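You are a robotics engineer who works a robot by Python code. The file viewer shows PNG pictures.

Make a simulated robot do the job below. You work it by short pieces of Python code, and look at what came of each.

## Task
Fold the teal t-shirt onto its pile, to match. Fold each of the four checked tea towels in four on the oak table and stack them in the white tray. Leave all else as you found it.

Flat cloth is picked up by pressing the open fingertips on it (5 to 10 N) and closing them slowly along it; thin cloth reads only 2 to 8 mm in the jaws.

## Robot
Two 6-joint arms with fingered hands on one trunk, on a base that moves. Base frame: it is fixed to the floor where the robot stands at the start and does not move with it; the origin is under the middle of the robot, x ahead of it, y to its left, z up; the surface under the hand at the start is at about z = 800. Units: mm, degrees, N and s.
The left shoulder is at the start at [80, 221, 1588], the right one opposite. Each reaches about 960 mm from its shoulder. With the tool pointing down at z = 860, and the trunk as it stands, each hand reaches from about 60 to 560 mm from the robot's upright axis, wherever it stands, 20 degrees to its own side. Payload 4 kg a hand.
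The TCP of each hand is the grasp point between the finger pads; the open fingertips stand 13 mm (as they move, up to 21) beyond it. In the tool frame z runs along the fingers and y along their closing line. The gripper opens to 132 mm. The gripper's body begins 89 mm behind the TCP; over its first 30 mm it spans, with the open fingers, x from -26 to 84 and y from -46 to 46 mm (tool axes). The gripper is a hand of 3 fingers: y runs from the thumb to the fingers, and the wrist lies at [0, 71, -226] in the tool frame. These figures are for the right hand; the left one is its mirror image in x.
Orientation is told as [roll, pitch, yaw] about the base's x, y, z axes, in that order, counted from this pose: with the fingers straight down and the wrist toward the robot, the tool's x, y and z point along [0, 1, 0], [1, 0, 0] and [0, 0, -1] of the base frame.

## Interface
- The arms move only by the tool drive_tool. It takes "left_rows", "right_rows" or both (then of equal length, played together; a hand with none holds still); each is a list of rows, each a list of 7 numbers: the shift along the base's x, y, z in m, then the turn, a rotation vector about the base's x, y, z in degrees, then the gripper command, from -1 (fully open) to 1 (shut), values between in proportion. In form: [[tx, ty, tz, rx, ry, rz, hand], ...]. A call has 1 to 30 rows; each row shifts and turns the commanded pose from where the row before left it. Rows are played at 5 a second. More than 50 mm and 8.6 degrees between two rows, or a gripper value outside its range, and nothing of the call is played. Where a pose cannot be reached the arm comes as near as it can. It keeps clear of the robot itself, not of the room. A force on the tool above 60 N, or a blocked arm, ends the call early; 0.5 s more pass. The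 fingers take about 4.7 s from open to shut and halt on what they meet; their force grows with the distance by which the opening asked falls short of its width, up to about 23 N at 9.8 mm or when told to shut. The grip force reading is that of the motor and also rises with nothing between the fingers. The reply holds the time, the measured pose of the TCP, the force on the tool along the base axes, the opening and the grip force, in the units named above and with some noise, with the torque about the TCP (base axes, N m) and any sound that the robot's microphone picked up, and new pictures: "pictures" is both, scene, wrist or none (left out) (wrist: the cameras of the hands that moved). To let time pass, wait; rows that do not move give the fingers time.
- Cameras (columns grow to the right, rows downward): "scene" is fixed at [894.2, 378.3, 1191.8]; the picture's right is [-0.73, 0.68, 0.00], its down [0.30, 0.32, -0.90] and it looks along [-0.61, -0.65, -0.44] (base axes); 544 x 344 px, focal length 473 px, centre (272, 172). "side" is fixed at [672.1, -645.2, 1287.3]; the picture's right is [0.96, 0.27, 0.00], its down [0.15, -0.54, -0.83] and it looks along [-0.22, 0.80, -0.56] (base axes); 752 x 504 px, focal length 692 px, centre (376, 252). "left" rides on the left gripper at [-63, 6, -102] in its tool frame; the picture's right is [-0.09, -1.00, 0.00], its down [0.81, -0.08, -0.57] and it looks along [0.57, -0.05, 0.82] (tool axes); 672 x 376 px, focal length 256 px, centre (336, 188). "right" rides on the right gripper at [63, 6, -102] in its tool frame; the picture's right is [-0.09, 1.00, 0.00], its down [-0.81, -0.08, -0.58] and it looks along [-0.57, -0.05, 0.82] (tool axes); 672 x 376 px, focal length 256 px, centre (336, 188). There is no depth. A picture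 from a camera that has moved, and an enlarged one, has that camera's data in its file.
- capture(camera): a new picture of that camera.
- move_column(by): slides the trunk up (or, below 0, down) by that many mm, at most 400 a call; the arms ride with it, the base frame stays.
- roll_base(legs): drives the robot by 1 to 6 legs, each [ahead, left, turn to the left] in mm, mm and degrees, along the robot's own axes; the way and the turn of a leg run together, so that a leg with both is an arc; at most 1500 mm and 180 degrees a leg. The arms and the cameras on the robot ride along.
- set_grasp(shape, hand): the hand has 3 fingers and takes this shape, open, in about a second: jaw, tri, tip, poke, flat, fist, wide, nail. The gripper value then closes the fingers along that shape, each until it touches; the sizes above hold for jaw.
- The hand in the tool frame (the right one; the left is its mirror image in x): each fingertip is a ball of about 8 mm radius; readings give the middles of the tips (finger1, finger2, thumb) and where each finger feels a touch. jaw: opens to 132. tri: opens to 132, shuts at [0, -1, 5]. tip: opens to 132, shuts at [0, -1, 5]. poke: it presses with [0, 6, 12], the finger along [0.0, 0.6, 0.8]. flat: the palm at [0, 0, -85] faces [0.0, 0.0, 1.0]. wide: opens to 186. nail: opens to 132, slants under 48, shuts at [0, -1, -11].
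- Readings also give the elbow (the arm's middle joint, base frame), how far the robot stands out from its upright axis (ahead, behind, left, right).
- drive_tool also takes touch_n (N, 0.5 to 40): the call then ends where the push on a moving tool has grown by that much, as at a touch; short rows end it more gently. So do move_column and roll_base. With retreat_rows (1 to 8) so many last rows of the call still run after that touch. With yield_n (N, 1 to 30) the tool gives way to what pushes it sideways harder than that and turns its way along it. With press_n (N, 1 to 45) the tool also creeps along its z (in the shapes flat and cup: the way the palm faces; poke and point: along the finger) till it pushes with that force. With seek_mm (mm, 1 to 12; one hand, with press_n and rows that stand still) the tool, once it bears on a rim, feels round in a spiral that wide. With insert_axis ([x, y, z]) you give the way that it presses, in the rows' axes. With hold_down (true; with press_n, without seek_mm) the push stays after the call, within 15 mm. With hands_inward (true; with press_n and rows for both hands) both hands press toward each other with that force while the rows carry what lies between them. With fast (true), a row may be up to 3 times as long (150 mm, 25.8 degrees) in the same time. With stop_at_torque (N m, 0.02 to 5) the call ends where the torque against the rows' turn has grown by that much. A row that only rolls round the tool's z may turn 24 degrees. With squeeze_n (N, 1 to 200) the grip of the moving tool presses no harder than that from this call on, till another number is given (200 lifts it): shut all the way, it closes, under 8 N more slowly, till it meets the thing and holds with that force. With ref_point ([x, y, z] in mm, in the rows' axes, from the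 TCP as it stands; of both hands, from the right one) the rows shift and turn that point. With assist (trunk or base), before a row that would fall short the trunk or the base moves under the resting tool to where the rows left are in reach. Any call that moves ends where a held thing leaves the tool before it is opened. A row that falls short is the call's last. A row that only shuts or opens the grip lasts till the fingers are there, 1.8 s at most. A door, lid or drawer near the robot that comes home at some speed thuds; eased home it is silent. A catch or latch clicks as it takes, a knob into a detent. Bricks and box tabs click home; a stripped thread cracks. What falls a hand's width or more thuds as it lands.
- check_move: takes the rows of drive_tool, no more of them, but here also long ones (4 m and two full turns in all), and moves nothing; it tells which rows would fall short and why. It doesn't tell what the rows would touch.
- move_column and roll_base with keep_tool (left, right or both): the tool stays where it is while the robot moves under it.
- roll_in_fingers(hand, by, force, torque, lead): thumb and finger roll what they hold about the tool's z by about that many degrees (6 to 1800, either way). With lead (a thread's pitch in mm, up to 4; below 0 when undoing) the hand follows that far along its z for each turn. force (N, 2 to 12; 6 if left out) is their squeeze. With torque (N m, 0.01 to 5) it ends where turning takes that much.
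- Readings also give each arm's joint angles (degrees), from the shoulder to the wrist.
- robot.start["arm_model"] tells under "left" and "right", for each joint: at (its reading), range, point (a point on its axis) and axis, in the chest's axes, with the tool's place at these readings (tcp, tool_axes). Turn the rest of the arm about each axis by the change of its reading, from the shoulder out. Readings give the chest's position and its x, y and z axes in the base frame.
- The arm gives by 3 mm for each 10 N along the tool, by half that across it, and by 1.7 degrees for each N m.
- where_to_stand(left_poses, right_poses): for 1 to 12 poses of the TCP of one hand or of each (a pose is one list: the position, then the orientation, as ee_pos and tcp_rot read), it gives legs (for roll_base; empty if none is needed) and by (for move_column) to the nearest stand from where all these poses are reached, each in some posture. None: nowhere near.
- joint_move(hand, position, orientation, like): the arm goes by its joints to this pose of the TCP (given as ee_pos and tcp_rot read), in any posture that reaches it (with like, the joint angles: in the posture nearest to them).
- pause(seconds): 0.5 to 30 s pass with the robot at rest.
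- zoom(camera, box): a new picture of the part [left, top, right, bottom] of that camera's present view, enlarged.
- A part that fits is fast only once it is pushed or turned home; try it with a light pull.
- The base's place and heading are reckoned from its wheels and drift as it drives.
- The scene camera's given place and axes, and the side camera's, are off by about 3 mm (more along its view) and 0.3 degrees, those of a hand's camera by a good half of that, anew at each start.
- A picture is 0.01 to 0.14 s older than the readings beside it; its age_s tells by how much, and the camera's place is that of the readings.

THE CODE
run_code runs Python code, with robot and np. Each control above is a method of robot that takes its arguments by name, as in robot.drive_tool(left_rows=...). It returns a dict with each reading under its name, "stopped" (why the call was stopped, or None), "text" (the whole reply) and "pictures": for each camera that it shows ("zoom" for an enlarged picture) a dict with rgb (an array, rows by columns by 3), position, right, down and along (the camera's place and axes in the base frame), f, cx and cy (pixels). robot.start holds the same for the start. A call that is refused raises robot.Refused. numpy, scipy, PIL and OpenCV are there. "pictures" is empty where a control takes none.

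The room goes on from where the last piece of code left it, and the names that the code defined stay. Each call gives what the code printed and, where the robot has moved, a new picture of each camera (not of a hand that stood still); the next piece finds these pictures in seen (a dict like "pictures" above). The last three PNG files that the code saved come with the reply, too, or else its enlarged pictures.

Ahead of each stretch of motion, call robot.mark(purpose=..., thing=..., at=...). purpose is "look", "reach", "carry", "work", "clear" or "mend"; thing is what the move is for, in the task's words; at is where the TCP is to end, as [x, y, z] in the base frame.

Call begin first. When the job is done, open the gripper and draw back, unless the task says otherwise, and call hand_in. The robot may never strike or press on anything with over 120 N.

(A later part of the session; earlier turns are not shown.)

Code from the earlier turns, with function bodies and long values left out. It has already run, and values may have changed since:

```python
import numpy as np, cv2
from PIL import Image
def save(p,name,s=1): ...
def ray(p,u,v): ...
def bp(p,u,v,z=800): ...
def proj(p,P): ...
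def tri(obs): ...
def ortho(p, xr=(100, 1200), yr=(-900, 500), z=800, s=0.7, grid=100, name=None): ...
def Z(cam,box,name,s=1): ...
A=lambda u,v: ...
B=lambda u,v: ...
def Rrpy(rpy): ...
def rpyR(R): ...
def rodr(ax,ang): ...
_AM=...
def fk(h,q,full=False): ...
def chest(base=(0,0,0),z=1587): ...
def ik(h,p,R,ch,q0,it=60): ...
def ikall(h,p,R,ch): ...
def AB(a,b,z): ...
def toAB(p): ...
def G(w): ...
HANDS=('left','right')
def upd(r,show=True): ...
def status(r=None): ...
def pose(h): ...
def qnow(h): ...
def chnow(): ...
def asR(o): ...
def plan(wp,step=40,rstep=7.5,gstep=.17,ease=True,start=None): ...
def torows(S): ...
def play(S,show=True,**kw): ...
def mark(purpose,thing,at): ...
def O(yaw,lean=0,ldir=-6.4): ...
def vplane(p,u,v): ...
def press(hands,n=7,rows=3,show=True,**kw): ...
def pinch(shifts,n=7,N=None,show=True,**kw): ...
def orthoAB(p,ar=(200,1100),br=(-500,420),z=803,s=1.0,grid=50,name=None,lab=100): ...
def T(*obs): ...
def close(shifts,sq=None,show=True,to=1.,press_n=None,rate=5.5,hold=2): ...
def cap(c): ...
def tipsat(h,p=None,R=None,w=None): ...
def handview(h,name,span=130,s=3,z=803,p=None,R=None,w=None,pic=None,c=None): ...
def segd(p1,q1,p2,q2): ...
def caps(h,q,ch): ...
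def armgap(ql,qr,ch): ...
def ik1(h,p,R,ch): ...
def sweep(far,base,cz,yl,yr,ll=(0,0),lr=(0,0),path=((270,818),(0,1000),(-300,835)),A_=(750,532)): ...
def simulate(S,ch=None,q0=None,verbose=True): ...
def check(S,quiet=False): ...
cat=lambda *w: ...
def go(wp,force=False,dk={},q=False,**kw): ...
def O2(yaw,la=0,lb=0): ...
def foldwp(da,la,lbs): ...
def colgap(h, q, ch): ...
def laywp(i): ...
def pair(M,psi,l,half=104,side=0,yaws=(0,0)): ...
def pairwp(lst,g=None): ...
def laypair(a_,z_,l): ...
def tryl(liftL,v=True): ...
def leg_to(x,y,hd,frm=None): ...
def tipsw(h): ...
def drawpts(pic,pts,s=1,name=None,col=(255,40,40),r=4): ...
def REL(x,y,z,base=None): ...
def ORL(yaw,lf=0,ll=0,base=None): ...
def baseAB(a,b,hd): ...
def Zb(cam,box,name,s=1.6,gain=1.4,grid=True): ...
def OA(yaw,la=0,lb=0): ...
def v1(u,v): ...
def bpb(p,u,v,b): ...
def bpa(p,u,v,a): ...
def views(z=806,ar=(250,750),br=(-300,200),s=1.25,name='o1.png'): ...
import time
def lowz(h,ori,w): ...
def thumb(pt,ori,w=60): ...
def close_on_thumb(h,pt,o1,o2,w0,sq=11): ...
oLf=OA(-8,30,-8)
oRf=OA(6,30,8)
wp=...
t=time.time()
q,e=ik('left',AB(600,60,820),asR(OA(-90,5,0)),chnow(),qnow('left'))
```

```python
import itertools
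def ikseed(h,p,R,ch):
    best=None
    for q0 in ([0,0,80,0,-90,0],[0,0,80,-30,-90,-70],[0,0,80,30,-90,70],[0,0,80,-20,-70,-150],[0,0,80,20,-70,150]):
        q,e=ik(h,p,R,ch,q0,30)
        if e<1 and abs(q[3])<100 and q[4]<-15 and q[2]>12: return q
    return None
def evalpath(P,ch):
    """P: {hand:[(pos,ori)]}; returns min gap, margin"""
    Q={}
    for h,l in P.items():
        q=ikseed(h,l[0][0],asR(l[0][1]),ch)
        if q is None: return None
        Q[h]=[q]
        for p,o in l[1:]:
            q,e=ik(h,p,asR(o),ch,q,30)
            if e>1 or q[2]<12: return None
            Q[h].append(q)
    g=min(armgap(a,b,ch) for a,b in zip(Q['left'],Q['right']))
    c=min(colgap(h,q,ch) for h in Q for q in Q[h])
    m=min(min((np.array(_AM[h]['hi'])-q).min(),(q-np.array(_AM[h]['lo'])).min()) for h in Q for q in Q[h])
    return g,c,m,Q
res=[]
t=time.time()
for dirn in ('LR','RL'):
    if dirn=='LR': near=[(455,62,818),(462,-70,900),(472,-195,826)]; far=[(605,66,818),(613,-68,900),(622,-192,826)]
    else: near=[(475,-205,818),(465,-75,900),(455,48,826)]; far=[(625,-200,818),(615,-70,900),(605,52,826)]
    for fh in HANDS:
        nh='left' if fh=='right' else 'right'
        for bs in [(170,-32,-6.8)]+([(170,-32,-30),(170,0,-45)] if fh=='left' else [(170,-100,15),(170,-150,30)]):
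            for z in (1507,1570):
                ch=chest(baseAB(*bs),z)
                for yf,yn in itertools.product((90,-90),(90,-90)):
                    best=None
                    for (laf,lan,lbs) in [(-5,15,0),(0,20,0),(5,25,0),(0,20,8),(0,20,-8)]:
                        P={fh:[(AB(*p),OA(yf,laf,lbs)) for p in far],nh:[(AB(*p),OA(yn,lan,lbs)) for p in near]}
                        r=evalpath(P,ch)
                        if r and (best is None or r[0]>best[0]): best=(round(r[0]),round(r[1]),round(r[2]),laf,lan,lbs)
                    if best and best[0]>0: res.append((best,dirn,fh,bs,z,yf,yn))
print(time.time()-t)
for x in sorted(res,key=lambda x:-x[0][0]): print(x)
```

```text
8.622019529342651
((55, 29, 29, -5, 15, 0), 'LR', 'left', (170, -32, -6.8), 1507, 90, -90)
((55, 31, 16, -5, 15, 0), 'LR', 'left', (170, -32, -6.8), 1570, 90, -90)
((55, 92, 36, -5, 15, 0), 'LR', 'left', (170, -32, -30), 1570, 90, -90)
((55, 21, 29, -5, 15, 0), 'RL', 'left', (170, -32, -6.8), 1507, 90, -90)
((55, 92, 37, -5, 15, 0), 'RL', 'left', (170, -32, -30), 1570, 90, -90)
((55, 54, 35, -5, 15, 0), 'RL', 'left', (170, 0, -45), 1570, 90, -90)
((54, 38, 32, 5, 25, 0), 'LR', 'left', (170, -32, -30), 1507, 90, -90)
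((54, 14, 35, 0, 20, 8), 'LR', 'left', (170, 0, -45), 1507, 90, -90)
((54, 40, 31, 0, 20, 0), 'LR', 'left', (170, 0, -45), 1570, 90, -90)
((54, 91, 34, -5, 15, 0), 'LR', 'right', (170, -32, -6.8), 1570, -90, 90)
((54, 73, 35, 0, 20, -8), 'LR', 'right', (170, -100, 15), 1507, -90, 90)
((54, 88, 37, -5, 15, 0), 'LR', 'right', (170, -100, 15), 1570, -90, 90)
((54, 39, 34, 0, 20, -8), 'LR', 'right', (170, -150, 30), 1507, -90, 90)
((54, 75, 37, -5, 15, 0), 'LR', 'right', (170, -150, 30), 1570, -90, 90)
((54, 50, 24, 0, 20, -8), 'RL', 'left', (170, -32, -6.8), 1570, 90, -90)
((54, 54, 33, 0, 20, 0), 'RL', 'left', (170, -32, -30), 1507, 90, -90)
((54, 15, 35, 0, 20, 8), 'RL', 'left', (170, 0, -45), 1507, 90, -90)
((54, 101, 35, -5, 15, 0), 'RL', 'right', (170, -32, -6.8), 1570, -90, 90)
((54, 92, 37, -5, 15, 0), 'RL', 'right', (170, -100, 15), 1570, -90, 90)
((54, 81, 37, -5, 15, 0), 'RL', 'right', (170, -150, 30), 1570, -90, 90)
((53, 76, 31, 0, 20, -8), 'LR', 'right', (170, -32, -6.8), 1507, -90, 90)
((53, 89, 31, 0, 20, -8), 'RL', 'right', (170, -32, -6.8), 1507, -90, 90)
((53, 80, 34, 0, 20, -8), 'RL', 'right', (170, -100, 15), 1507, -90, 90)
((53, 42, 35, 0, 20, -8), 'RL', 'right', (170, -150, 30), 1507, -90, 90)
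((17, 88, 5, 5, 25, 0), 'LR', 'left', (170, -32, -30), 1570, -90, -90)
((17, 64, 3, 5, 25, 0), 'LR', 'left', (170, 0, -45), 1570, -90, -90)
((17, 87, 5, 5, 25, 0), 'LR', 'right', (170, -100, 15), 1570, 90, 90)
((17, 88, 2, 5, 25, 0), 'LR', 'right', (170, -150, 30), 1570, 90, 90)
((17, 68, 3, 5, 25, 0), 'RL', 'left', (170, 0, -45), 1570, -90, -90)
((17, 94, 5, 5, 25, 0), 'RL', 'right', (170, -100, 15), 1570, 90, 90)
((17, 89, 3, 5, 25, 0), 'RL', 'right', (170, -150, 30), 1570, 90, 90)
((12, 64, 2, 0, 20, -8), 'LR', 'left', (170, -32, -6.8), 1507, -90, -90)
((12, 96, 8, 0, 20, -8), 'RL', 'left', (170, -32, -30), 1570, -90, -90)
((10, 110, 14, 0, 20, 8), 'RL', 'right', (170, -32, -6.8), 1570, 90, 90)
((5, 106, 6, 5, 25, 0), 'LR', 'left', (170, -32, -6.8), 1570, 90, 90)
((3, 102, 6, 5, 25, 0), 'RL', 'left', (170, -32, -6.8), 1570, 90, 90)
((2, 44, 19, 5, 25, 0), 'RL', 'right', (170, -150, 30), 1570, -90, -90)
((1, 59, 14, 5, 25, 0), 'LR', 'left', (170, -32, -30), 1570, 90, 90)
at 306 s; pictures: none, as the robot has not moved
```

```python
oN=OA(92,12,-3); oF=OA(-88,-3,-2)
mark('reach','red checked tea towel',AB(603,46,816))
wp={'left':[(AB(440,55,880),OA(40,20,-8),G(52)),(AB(456,42,850),oN,G(52))],
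    'right':[(AB(560,-130,885),OA(-45,14,4),G(52)),(AB(603,46,850),oF,G(52))]}
S=plan(wp,step=40,rstep=8); simulate(S); check(S)
for h,p,o in [('left',AB(458,41,816),oN),('right',AB(603,46,816),oF)]: print(h,[toAB(t).round(1) for t in tipsat(h,p,o,52)])
```

```text
left n 15 maxerr 0.1@1 qmin [ -35.  -32.  110.   11. -101.   27.] qmax [-18. -29. 118.  42. -57.  93.] dq 7 elbow z 1161
right n 15 maxerr 0.0@0 qmin [ -33.  -32.   75.    4. -109.   -6.] qmax [ -2.  10. 120.  37. -70. 113.] dq 9 elbow z 1130
  arm gap 41@15
every row is in reach
left [array([446.3,  74.7, 806.6]), array([469.8,  75.6, 811.5]), array([459.8,   5.9, 814.2])]
right [array([615.9,  11.8, 811.5]), array([592. ,  11. , 812.8]), array([601.5,  80.8, 810.9])]
at 306 s; pictures: scene, side
```

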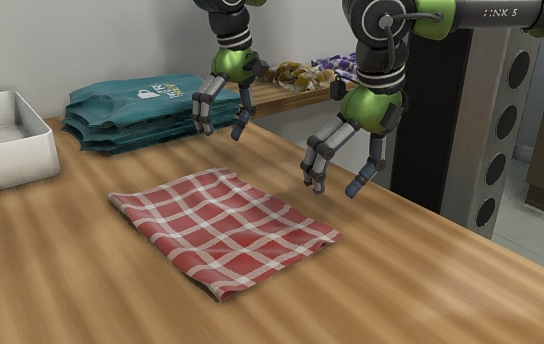

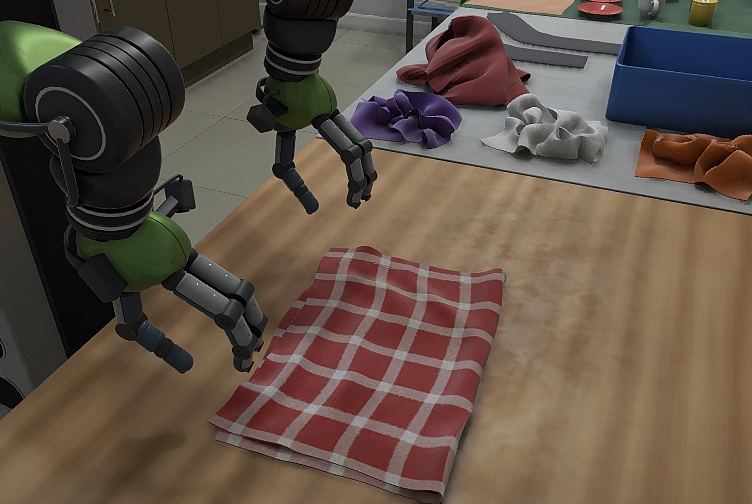

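```python
oN=OA(92,8,2.5); oF=OA(-88,-3,-1.5)
wp={'left':[(AB(440,55,880),OA(40,20,-6),G(52)),(AB(455,42,846),oN,G(52))],
    'right':[(AB(560,-130,885),OA(-45,14,4),G(52)),(AB(604,46,846),oF,G(52))]}
r=go(wp,step=40,rstep=8)
hl=handview('left',None,span=100,s=3,z=804,p=AB(456,41,816)); hr=handview('right',None,span=100,s=3,z=804,p=AB(604,46,816))
Image.fromarray(np.hstack([hl,hr])).save('h1.png')
```

```text
left n 15 maxerr 0.1@1 qmin [ -35.  -31.  110.   11. -101.   27.] qmax [-21. -28. 118.  36. -60. 104.] dq 8 elbow z 1158
right n 15 maxerr 0.0@0 qmin [ -33.  -32.   74.    4. -109.   -6.] qmax [ -2.  10. 120.  38. -69. 113.] dq 9 elbow z 1130
  arm gap 35@14
t 309.6 stopped None base [165.5, -51.2, -6.8] chest [168.2, -50.6, 1506.9]
  left [457.4, -9.5, 845.5] [-8.3, -2.2, 85.5] F [0.3, -0.2, 0.8] w 52.6 gf 0.1 q [-27. -28. 110.  34. -60. 104.]
  right [605.9, -21.5, 845.5] [-3.3, -1.8, -94.5] F [0.1, -0.6, -0.3] w 52.2 gf 0.0 q [-33.  10.  75.  36. -69. 113.]
    left joints allow a turn about the tool's z of [90.0, -40.0]
    right joints allow a turn about the tool's z of [40.0, -300.0]
at 310 s; pictures: scene, right, left, side, h1.png
```

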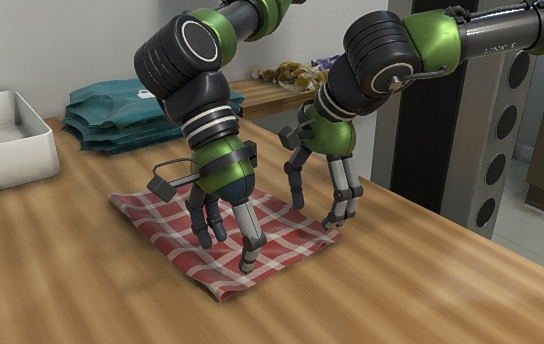

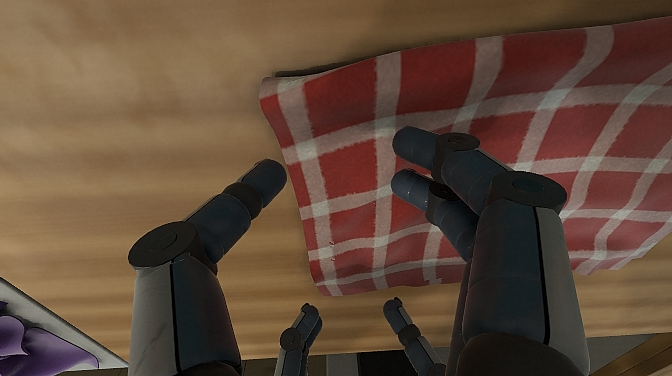

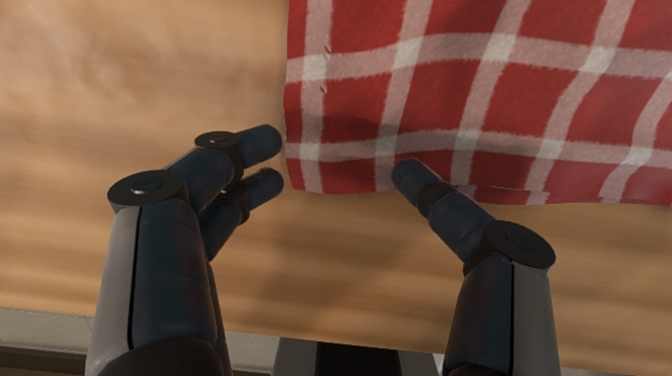

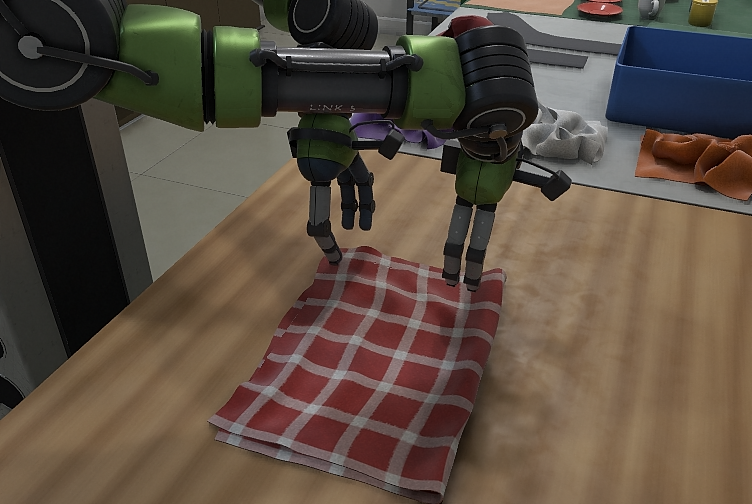

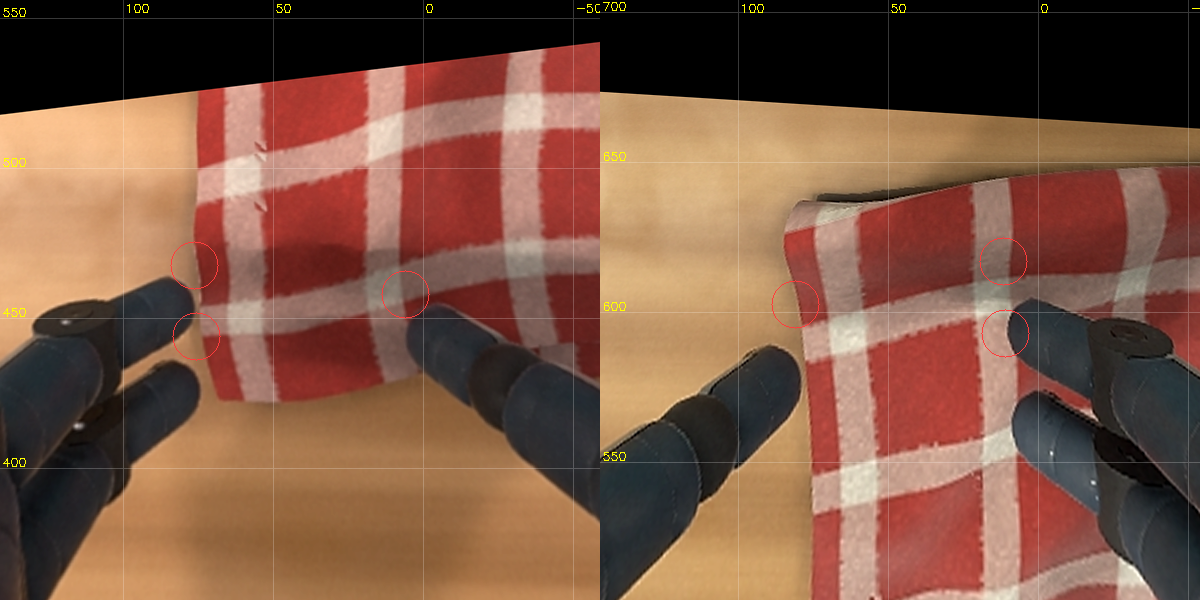

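```python
r=go({'left':[(AB(459,33,817),None,None)],'right':[(AB(606,38,817),None,None)]},step=14,q=True)
r=press(HANDS,7,rows=5)
sh=AB(1,-24,0)-AB(0,0,0)
r=close({'left':sh,'right':sh},sq=12,press_n=7)
pl=Zb('left',[200,40,470,260],'z1.png',s=1.3,gain=1.5)
pr=Zb('right',[200,40,470,260],'z3.png',s=1.3,gain=1.5)
pc=Zb('scene',[170,170,370,320],'z2.png',s=1.8)
```

```text
t 311.0 stopped None base [165.5, -51.2, -6.8] chest [168.2, -50.5, 1507.0]
  left [460.1, -17.6, 817.0] [-8.4, -2.2, 85.5] F [0.0, 0.7, 1.8] w 52.6 gf 0.0 q [-28. -26. 104.  35. -55. 103.]
  right [607.0, -29.5, 817.9] [-3.2, -1.7, -94.5] F [0.2, 0.3, 0.2] w 52.2 gf 0.1 q [-32.  10.  69.  38. -66. 109.]
    left joints allow a turn about the tool's z of [110.0, -30.0]
    right joints allow a turn about the tool's z of [40.0, -300.0]
t 312.3 stopped None base [165.5, -51.2, -6.8] chest [167.2, -50.5, 1507.0]
  left [460.2, -18.7, 816.2] [-8.4, -2.1, 85.4] F [-0.2, 1.7, 7.2] w 51.8 gf 0.0 q [-28. -26. 103.  35. -55. 103.]
  right [607.1, -28.9, 816.7] [-3.1, -1.2, -94.5] F [0.0, -1.0, 7.0] w 52.2 gf 0.0 q [-32.  11.  69.  38. -66. 108.]
    left_mean force [-0.19, 1.06, 4.93]
    left_touch [None, None, [5.5, -36.8, 13.4]]
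    right_mean force [0.07, -0.31, 5.32]
    left joints allow a turn about the tool's z of [110.0, -30.0]
    right joints allow a turn about the tool's z of [40.0, -300.0]
t 314.9 stopped None base [165.5, -51.2, -6.8] chest [167.1, -50.0, 1507.0]
  left [459.3, -41.2, 814.7] [-8.4, -2.3, 85.4] F [1.3, 2.8, 8.3] w 14.0 gf 11.7 q [-34. -24. 102.  32. -53. 109.]
  right [605.1, -51.7, 815.0] [-3.1, -1.5, -94.5] F [-0.7, 2.1, 8.0] w 14.6 gf 12.0 q [-29.   9.  71.  38. -67. 107.]
    left_mean force [1.02, 2.56, 8.42]
    right_mean force [-0.51, 2.5, 7.65]
    left joints allow a turn about the tool's z of [110.0, -30.0]
    right joints allow a turn about the tool's z of [50.0, -300.0]
  tips left [[-11.9, 9.9, 3.5], [12.0, 12.3, 3.5], [0.4, -8.4, 1.2]]
  tips right [[12.1, 9.3, 2.9], [-12.2, 9.8, 2.8], [0.2, -9.9, 1.2]]
at 315 s; pictures: scene, right, left, side, z1.png, z3.png, z2.png
```

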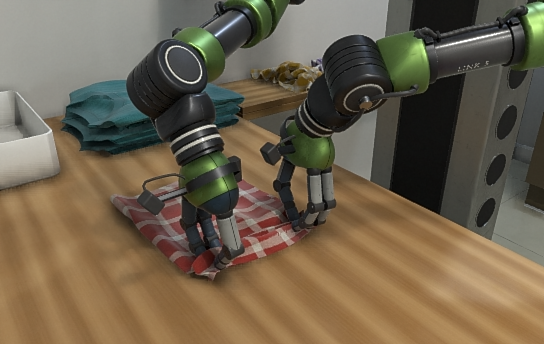

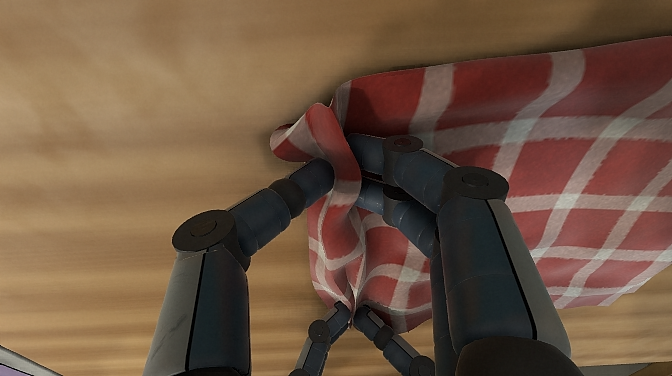

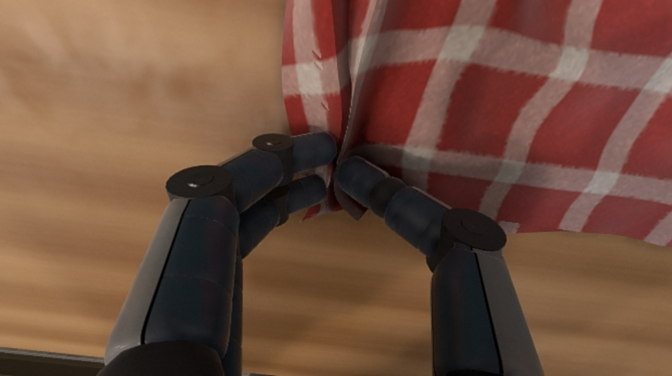

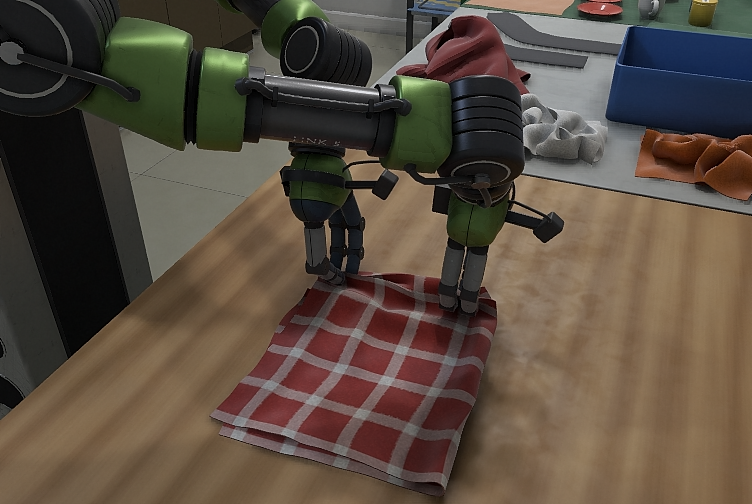

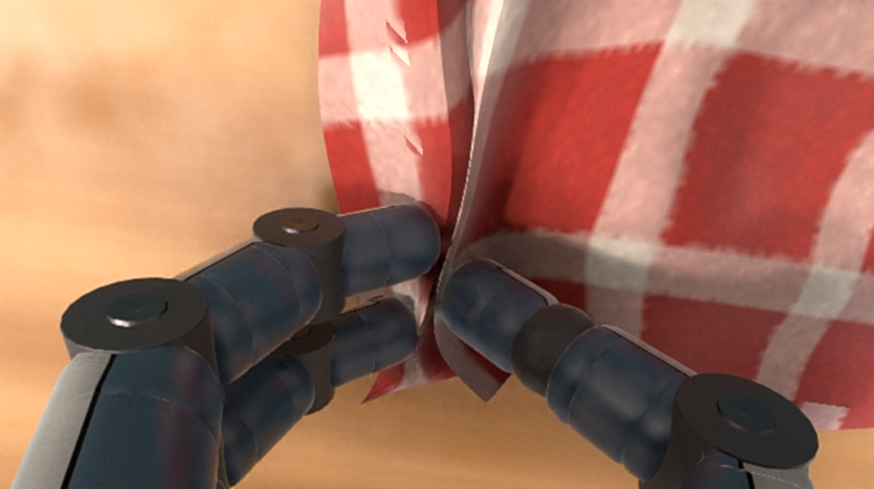

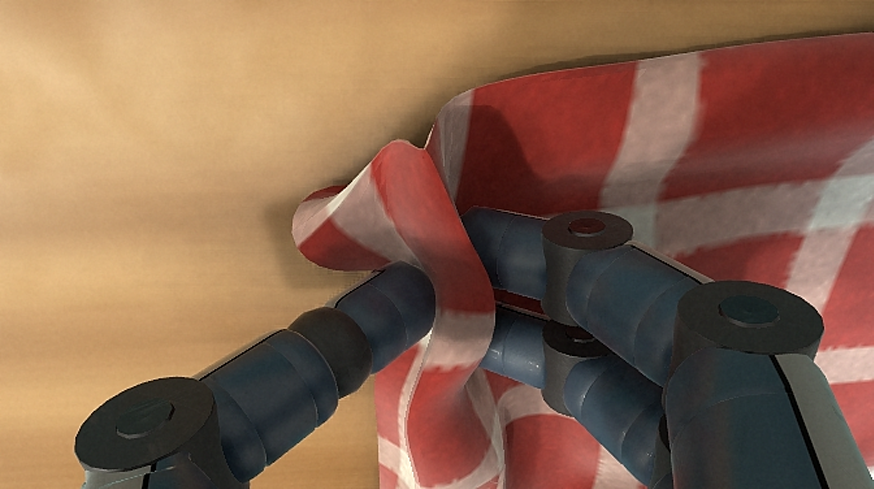

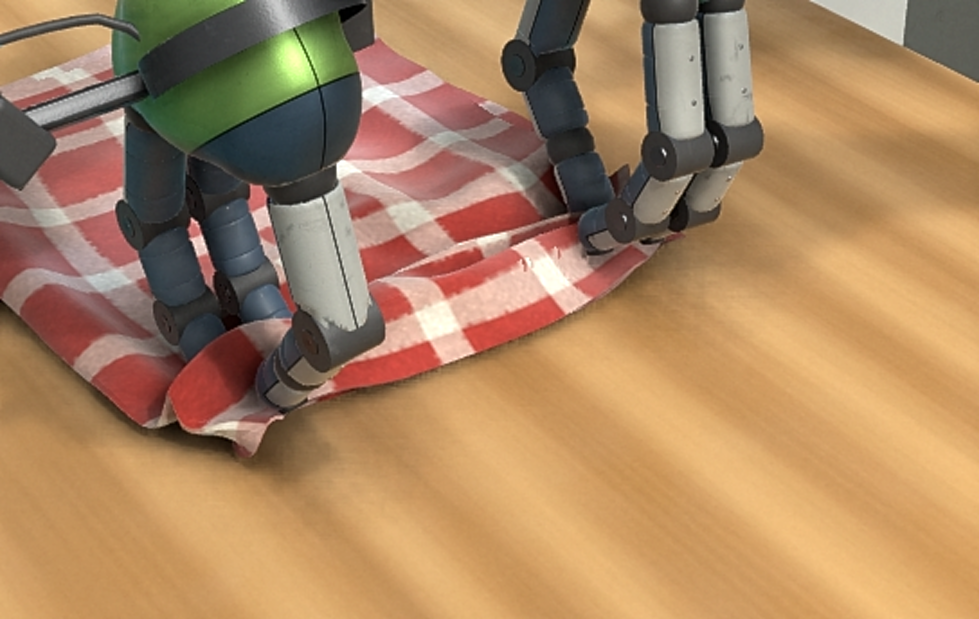

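```python
mark('work','red checked tea towel',AB(618,-146,832))
pn=toAB(pose('left')[0]); pf=toAB(pose('right')[0]); print(pn,pf)
path=[(1,-12,845),(6,-85,878),(9,-132,860),(11,-156,836)]
wp={'left':[(AB(pn[0]+da,pn[1]+db,z),None,None) for da,db,z in path],'right':[(AB(pf[0]+da,pf[1]+db-3*i/3,z),None,None) for i,(da,db,z) in enumerate(path)]}
r=go(wp,step=22)
views(z=808,ar=(380,720),br=(-300,100),s=1.5,name='o1.png')
ps=Zb('side',[170,270,520,504],'z3.png',s=1.4)
pc=Zb('scene',[90,140,300,290],'z2.png',s=1.8)
```

```text
[461.   10.3 814.7] [607.1  16.1 815. ]
left n 11 maxerr 0.2@1 qmin [-55. -24.  91.  18. -58. 109.] qmax [-34.  -7. 109.  33. -50. 137.] dq 5 elbow z 1130
right n 11 maxerr 0.2@11 qmin [-29.   2.  70.  37. -86.  92.] qmax [ -7.   9.  89.  39. -67. 109.] dq 5 elbow z 1134
  arm gap 33@11
t 317.7 stopped None base [165.5, -51.2, -6.8] chest [168.5, -51.8, 1506.9]
  left [452.2, -199.0, 834.2] [-8.4, -2.2, 85.5] F [0.1, 0.3, 1.0] w 5.0 gf 5.5 q [-56.  -7.  92.  17. -49. 138.]
  right [597.2, -213.9, 833.2] [-3.2, -1.6, -94.5] F [0.1, 0.3, 0.3] w 6.7 gf 11.2 q [ -7.   1.  83.  39. -85.  92.]
    left joints allow a turn about the tool's z of [70.0, -20.0]
    right joints allow a turn about the tool's z of [70.0, -60.0]
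at 318 s; pictures: scene, right, left, side, o1.png, z3.png, z2.png
```

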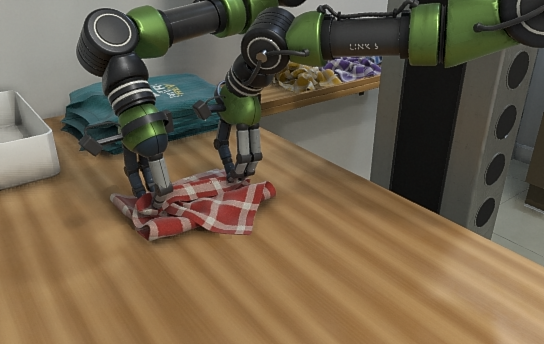

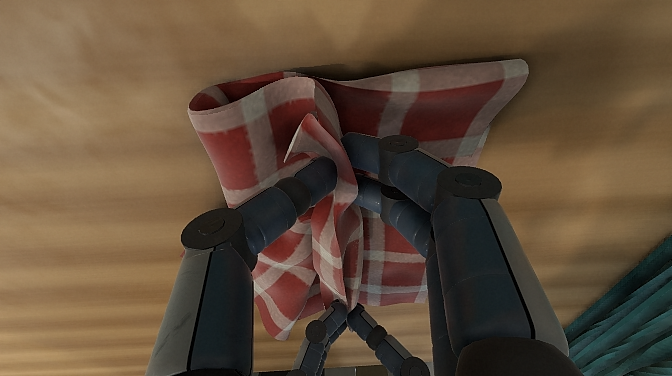

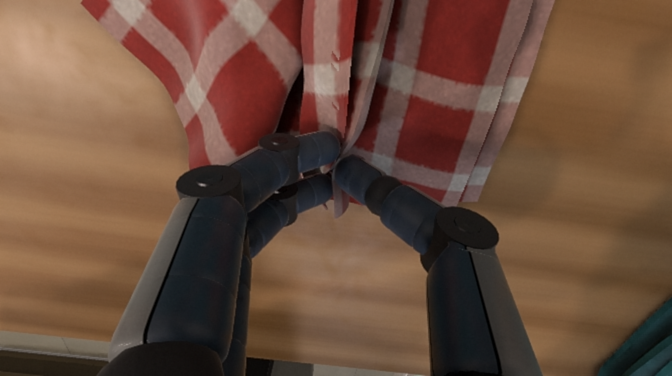

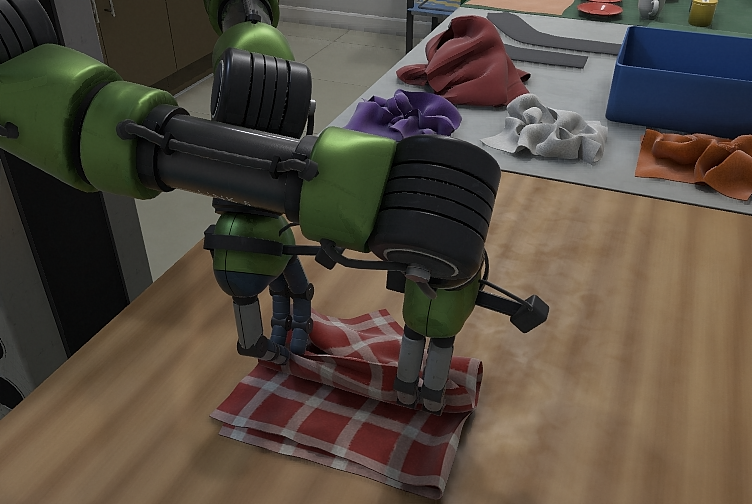

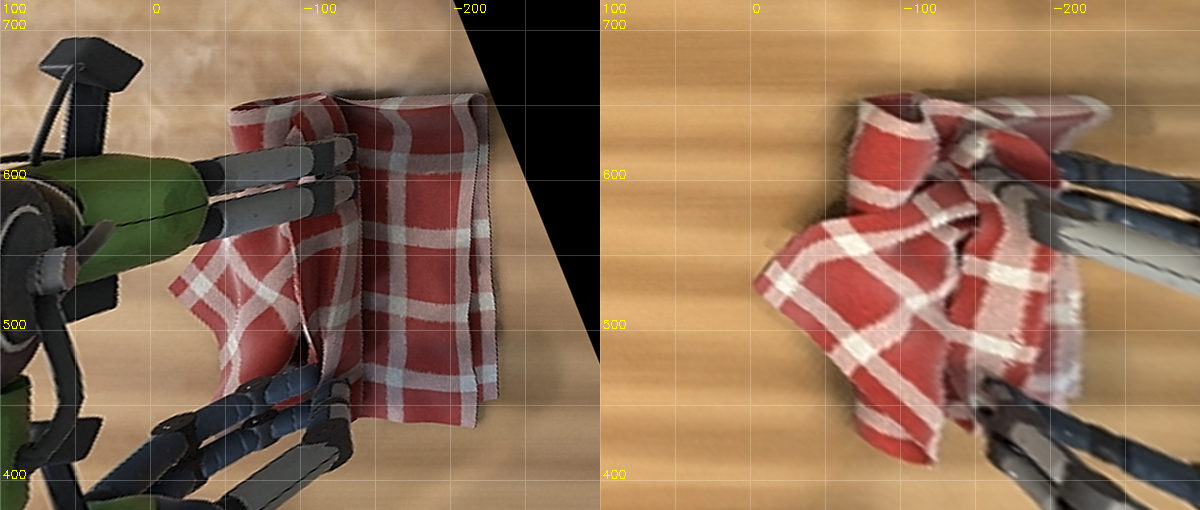

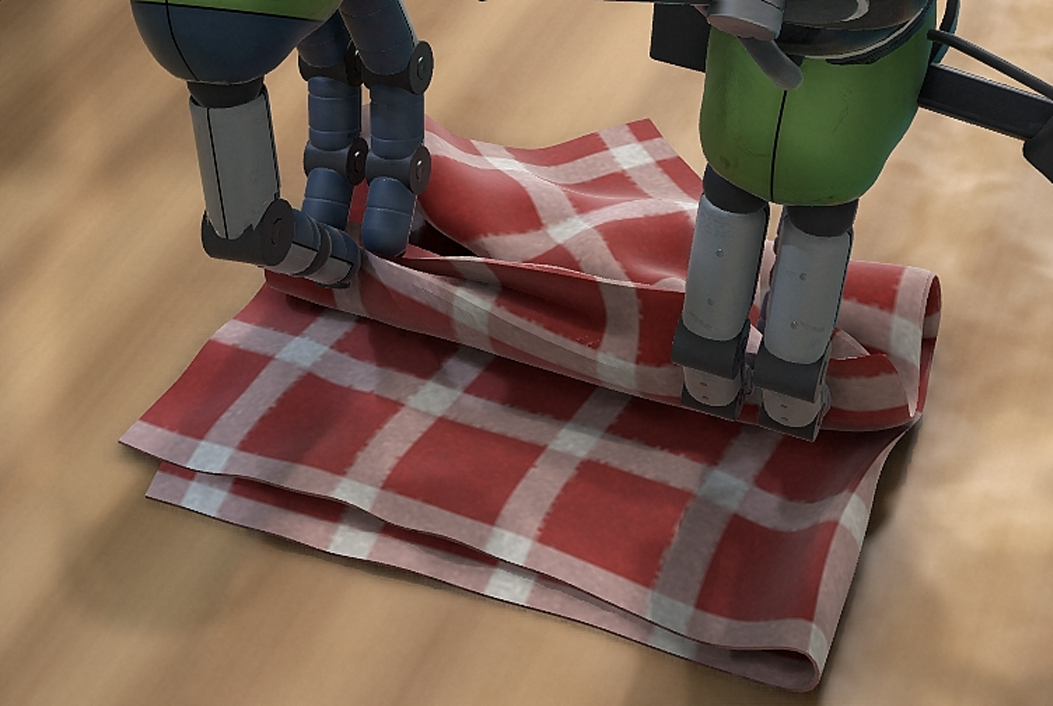

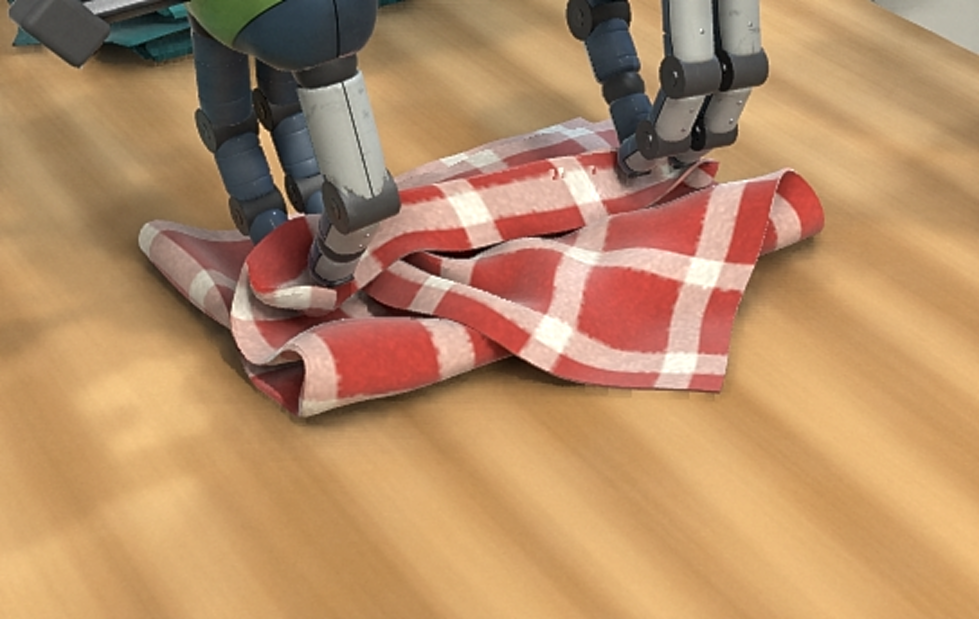

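```python
pn=toAB(pose('left')[0]); pf=toAB(pose('right')[0]); print(pn,pf)
wp={'left':[(AB(pn[0]+1,pn[1]-10,830),None,None),(AB(pn[0]+2,pn[1]-32,826),None,G(40)),(AB(pn[0]+5,pn[1]-105,824),OA(85,8,-4),G(44)),(AB(pn[0]+5,pn[1]-112,870),OA(80,10,-6),G(50))],
    'right':[(AB(pf[0]+1,pf[1]-10,833),None,None),(AB(pf[0]+2,pf[1]-32,830),None,G(40)),(AB(pf[0]+6,pf[1]-105,828),OA(-88,0,0),G(44)),(AB(pf[0]+6,pf[1]-120,875),OA(-85,2,2),G(50))]}
r=go(wp,step=20,gstep=.1)
views(z=808,ar=(380,720),br=(-300,100),s=1.5,name='o1.png')
ps=Zb('side',[170,270,520,504],'z3.png',s=1.4)
pc=Zb('scene',[90,140,300,290],'z2.png',s=1.8)
```

```text
[ 471.6 -147.4  834.2] [ 617.3 -146.   833.2]
left n 14 maxerr 0.2@1 qmin [-60.  -7.  74.  16. -49. 126.] qmax [-56.   6.  91.  27. -42. 140.] dq 5 elbow z 1130
right n 14 maxerr 0.2@8 qmin [  -7.    1.   81.   38. -101.   74.] qmax [ 13.   2.  90.  41. -85.  92.] dq 4 elbow z 1133
  arm gap 17@10
t 321.8 stopped None base [165.5, -51.2, -6.8] chest [168.6, -52.8, 1506.9]
  left [444.3, -310.6, 868.9] [-10.6, 4.1, 73.4] F [0.4, 0.1, -0.1] w 49.7 gf 0.1 q [-61.   4.  84.  26. -49. 127.]
  right [590.0, -333.5, 875.1] [2.2, 1.8, -91.5] F [0.3, -0.2, -0.8] w 49.1 gf 0.1 q [  13.    0.   91.   41. -101.   75.]
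    left joints allow a turn about the tool's z of [70.0, -20.0]
    right joints allow a turn about the tool's z of [90.0, -20.0]
at 322 s; pictures: scene, right, left, side, o1.png, z3.png, z2.png
```

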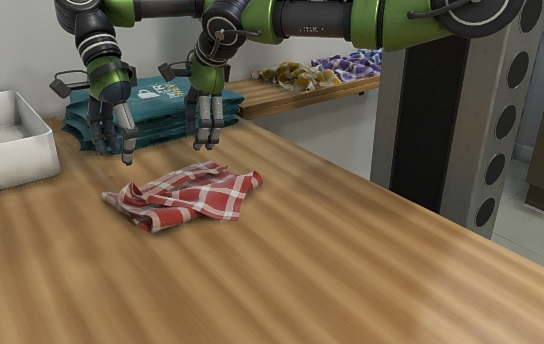

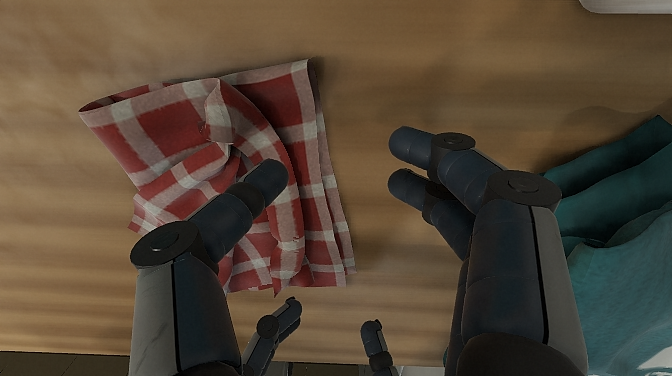

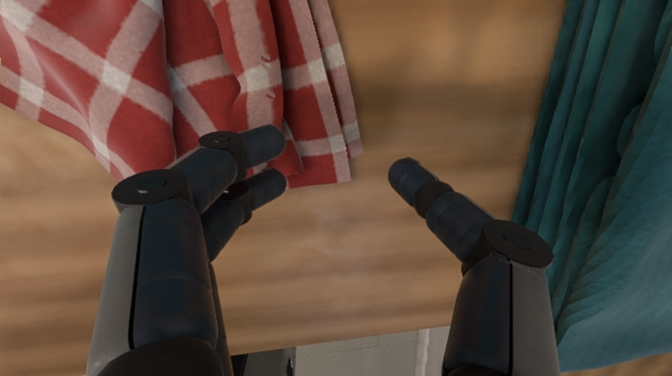

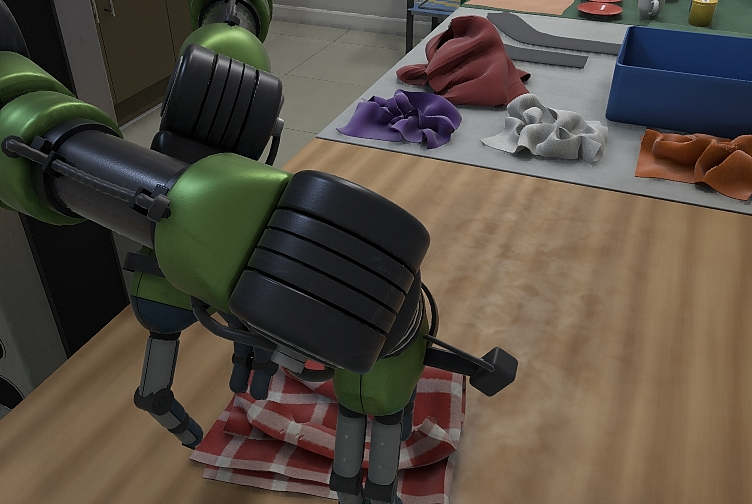

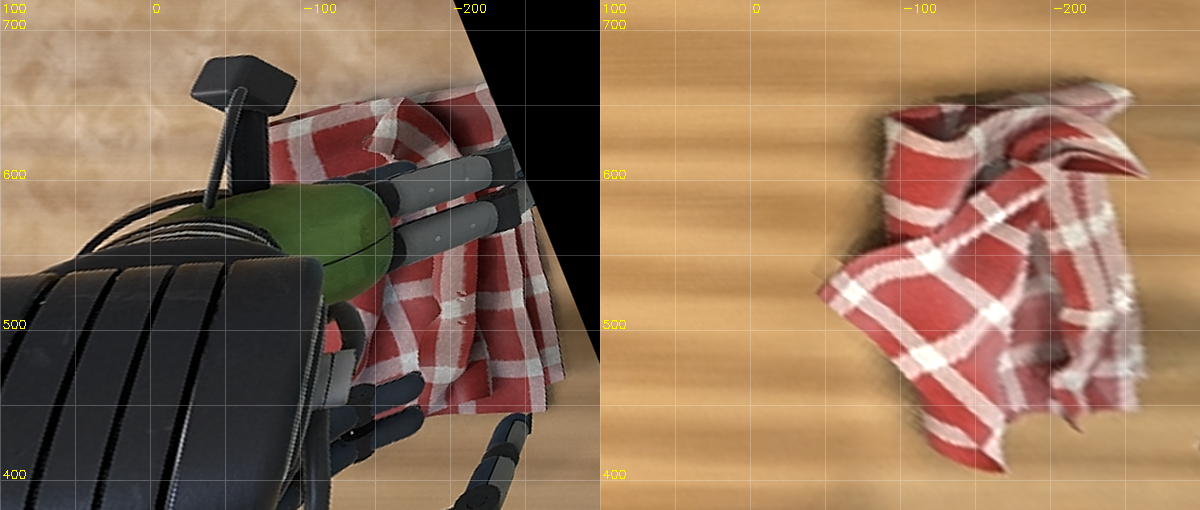

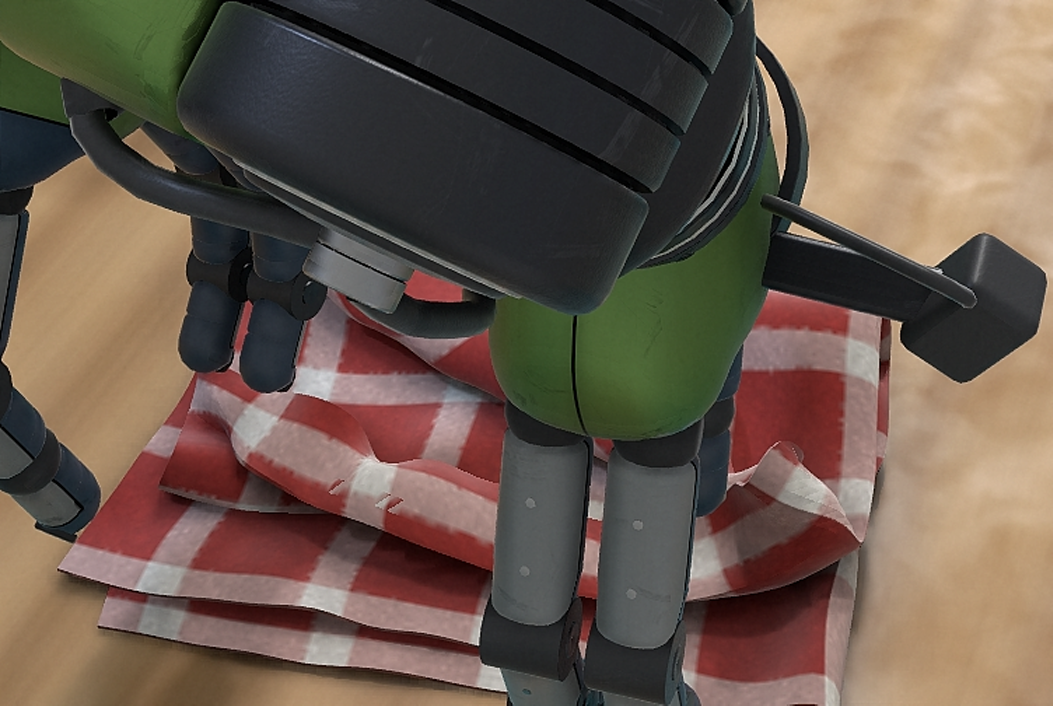

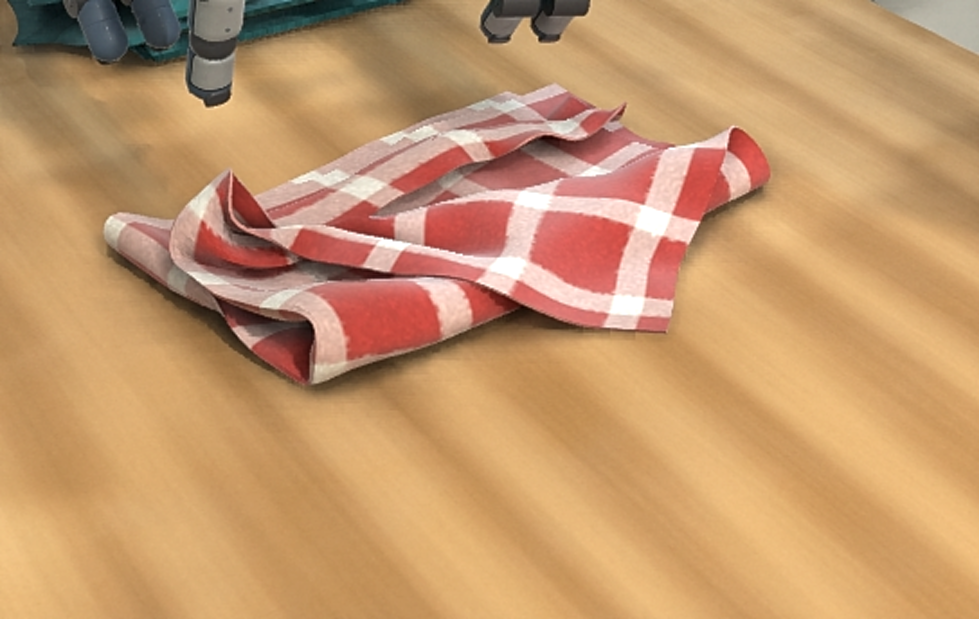

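```python
pr=Zb('right',[60,30,380,320],'z1.png',s=2.2,gain=1.5)
pc=Zb('scene',[100,155,275,245],'z2.png',s=2.2)
pl=Zb('left',[60,0,380,220],'z3.png',s=1.6,gain=1.5)
print(pr['rgb'].shape,pc['rgb'].shape,pl['rgb'].shape)
```

```text
(827, 1478, 3) (757, 1197, 3) (602, 1075, 3)
at 322 s; pictures: z1.png, z2.png, z3.png
```

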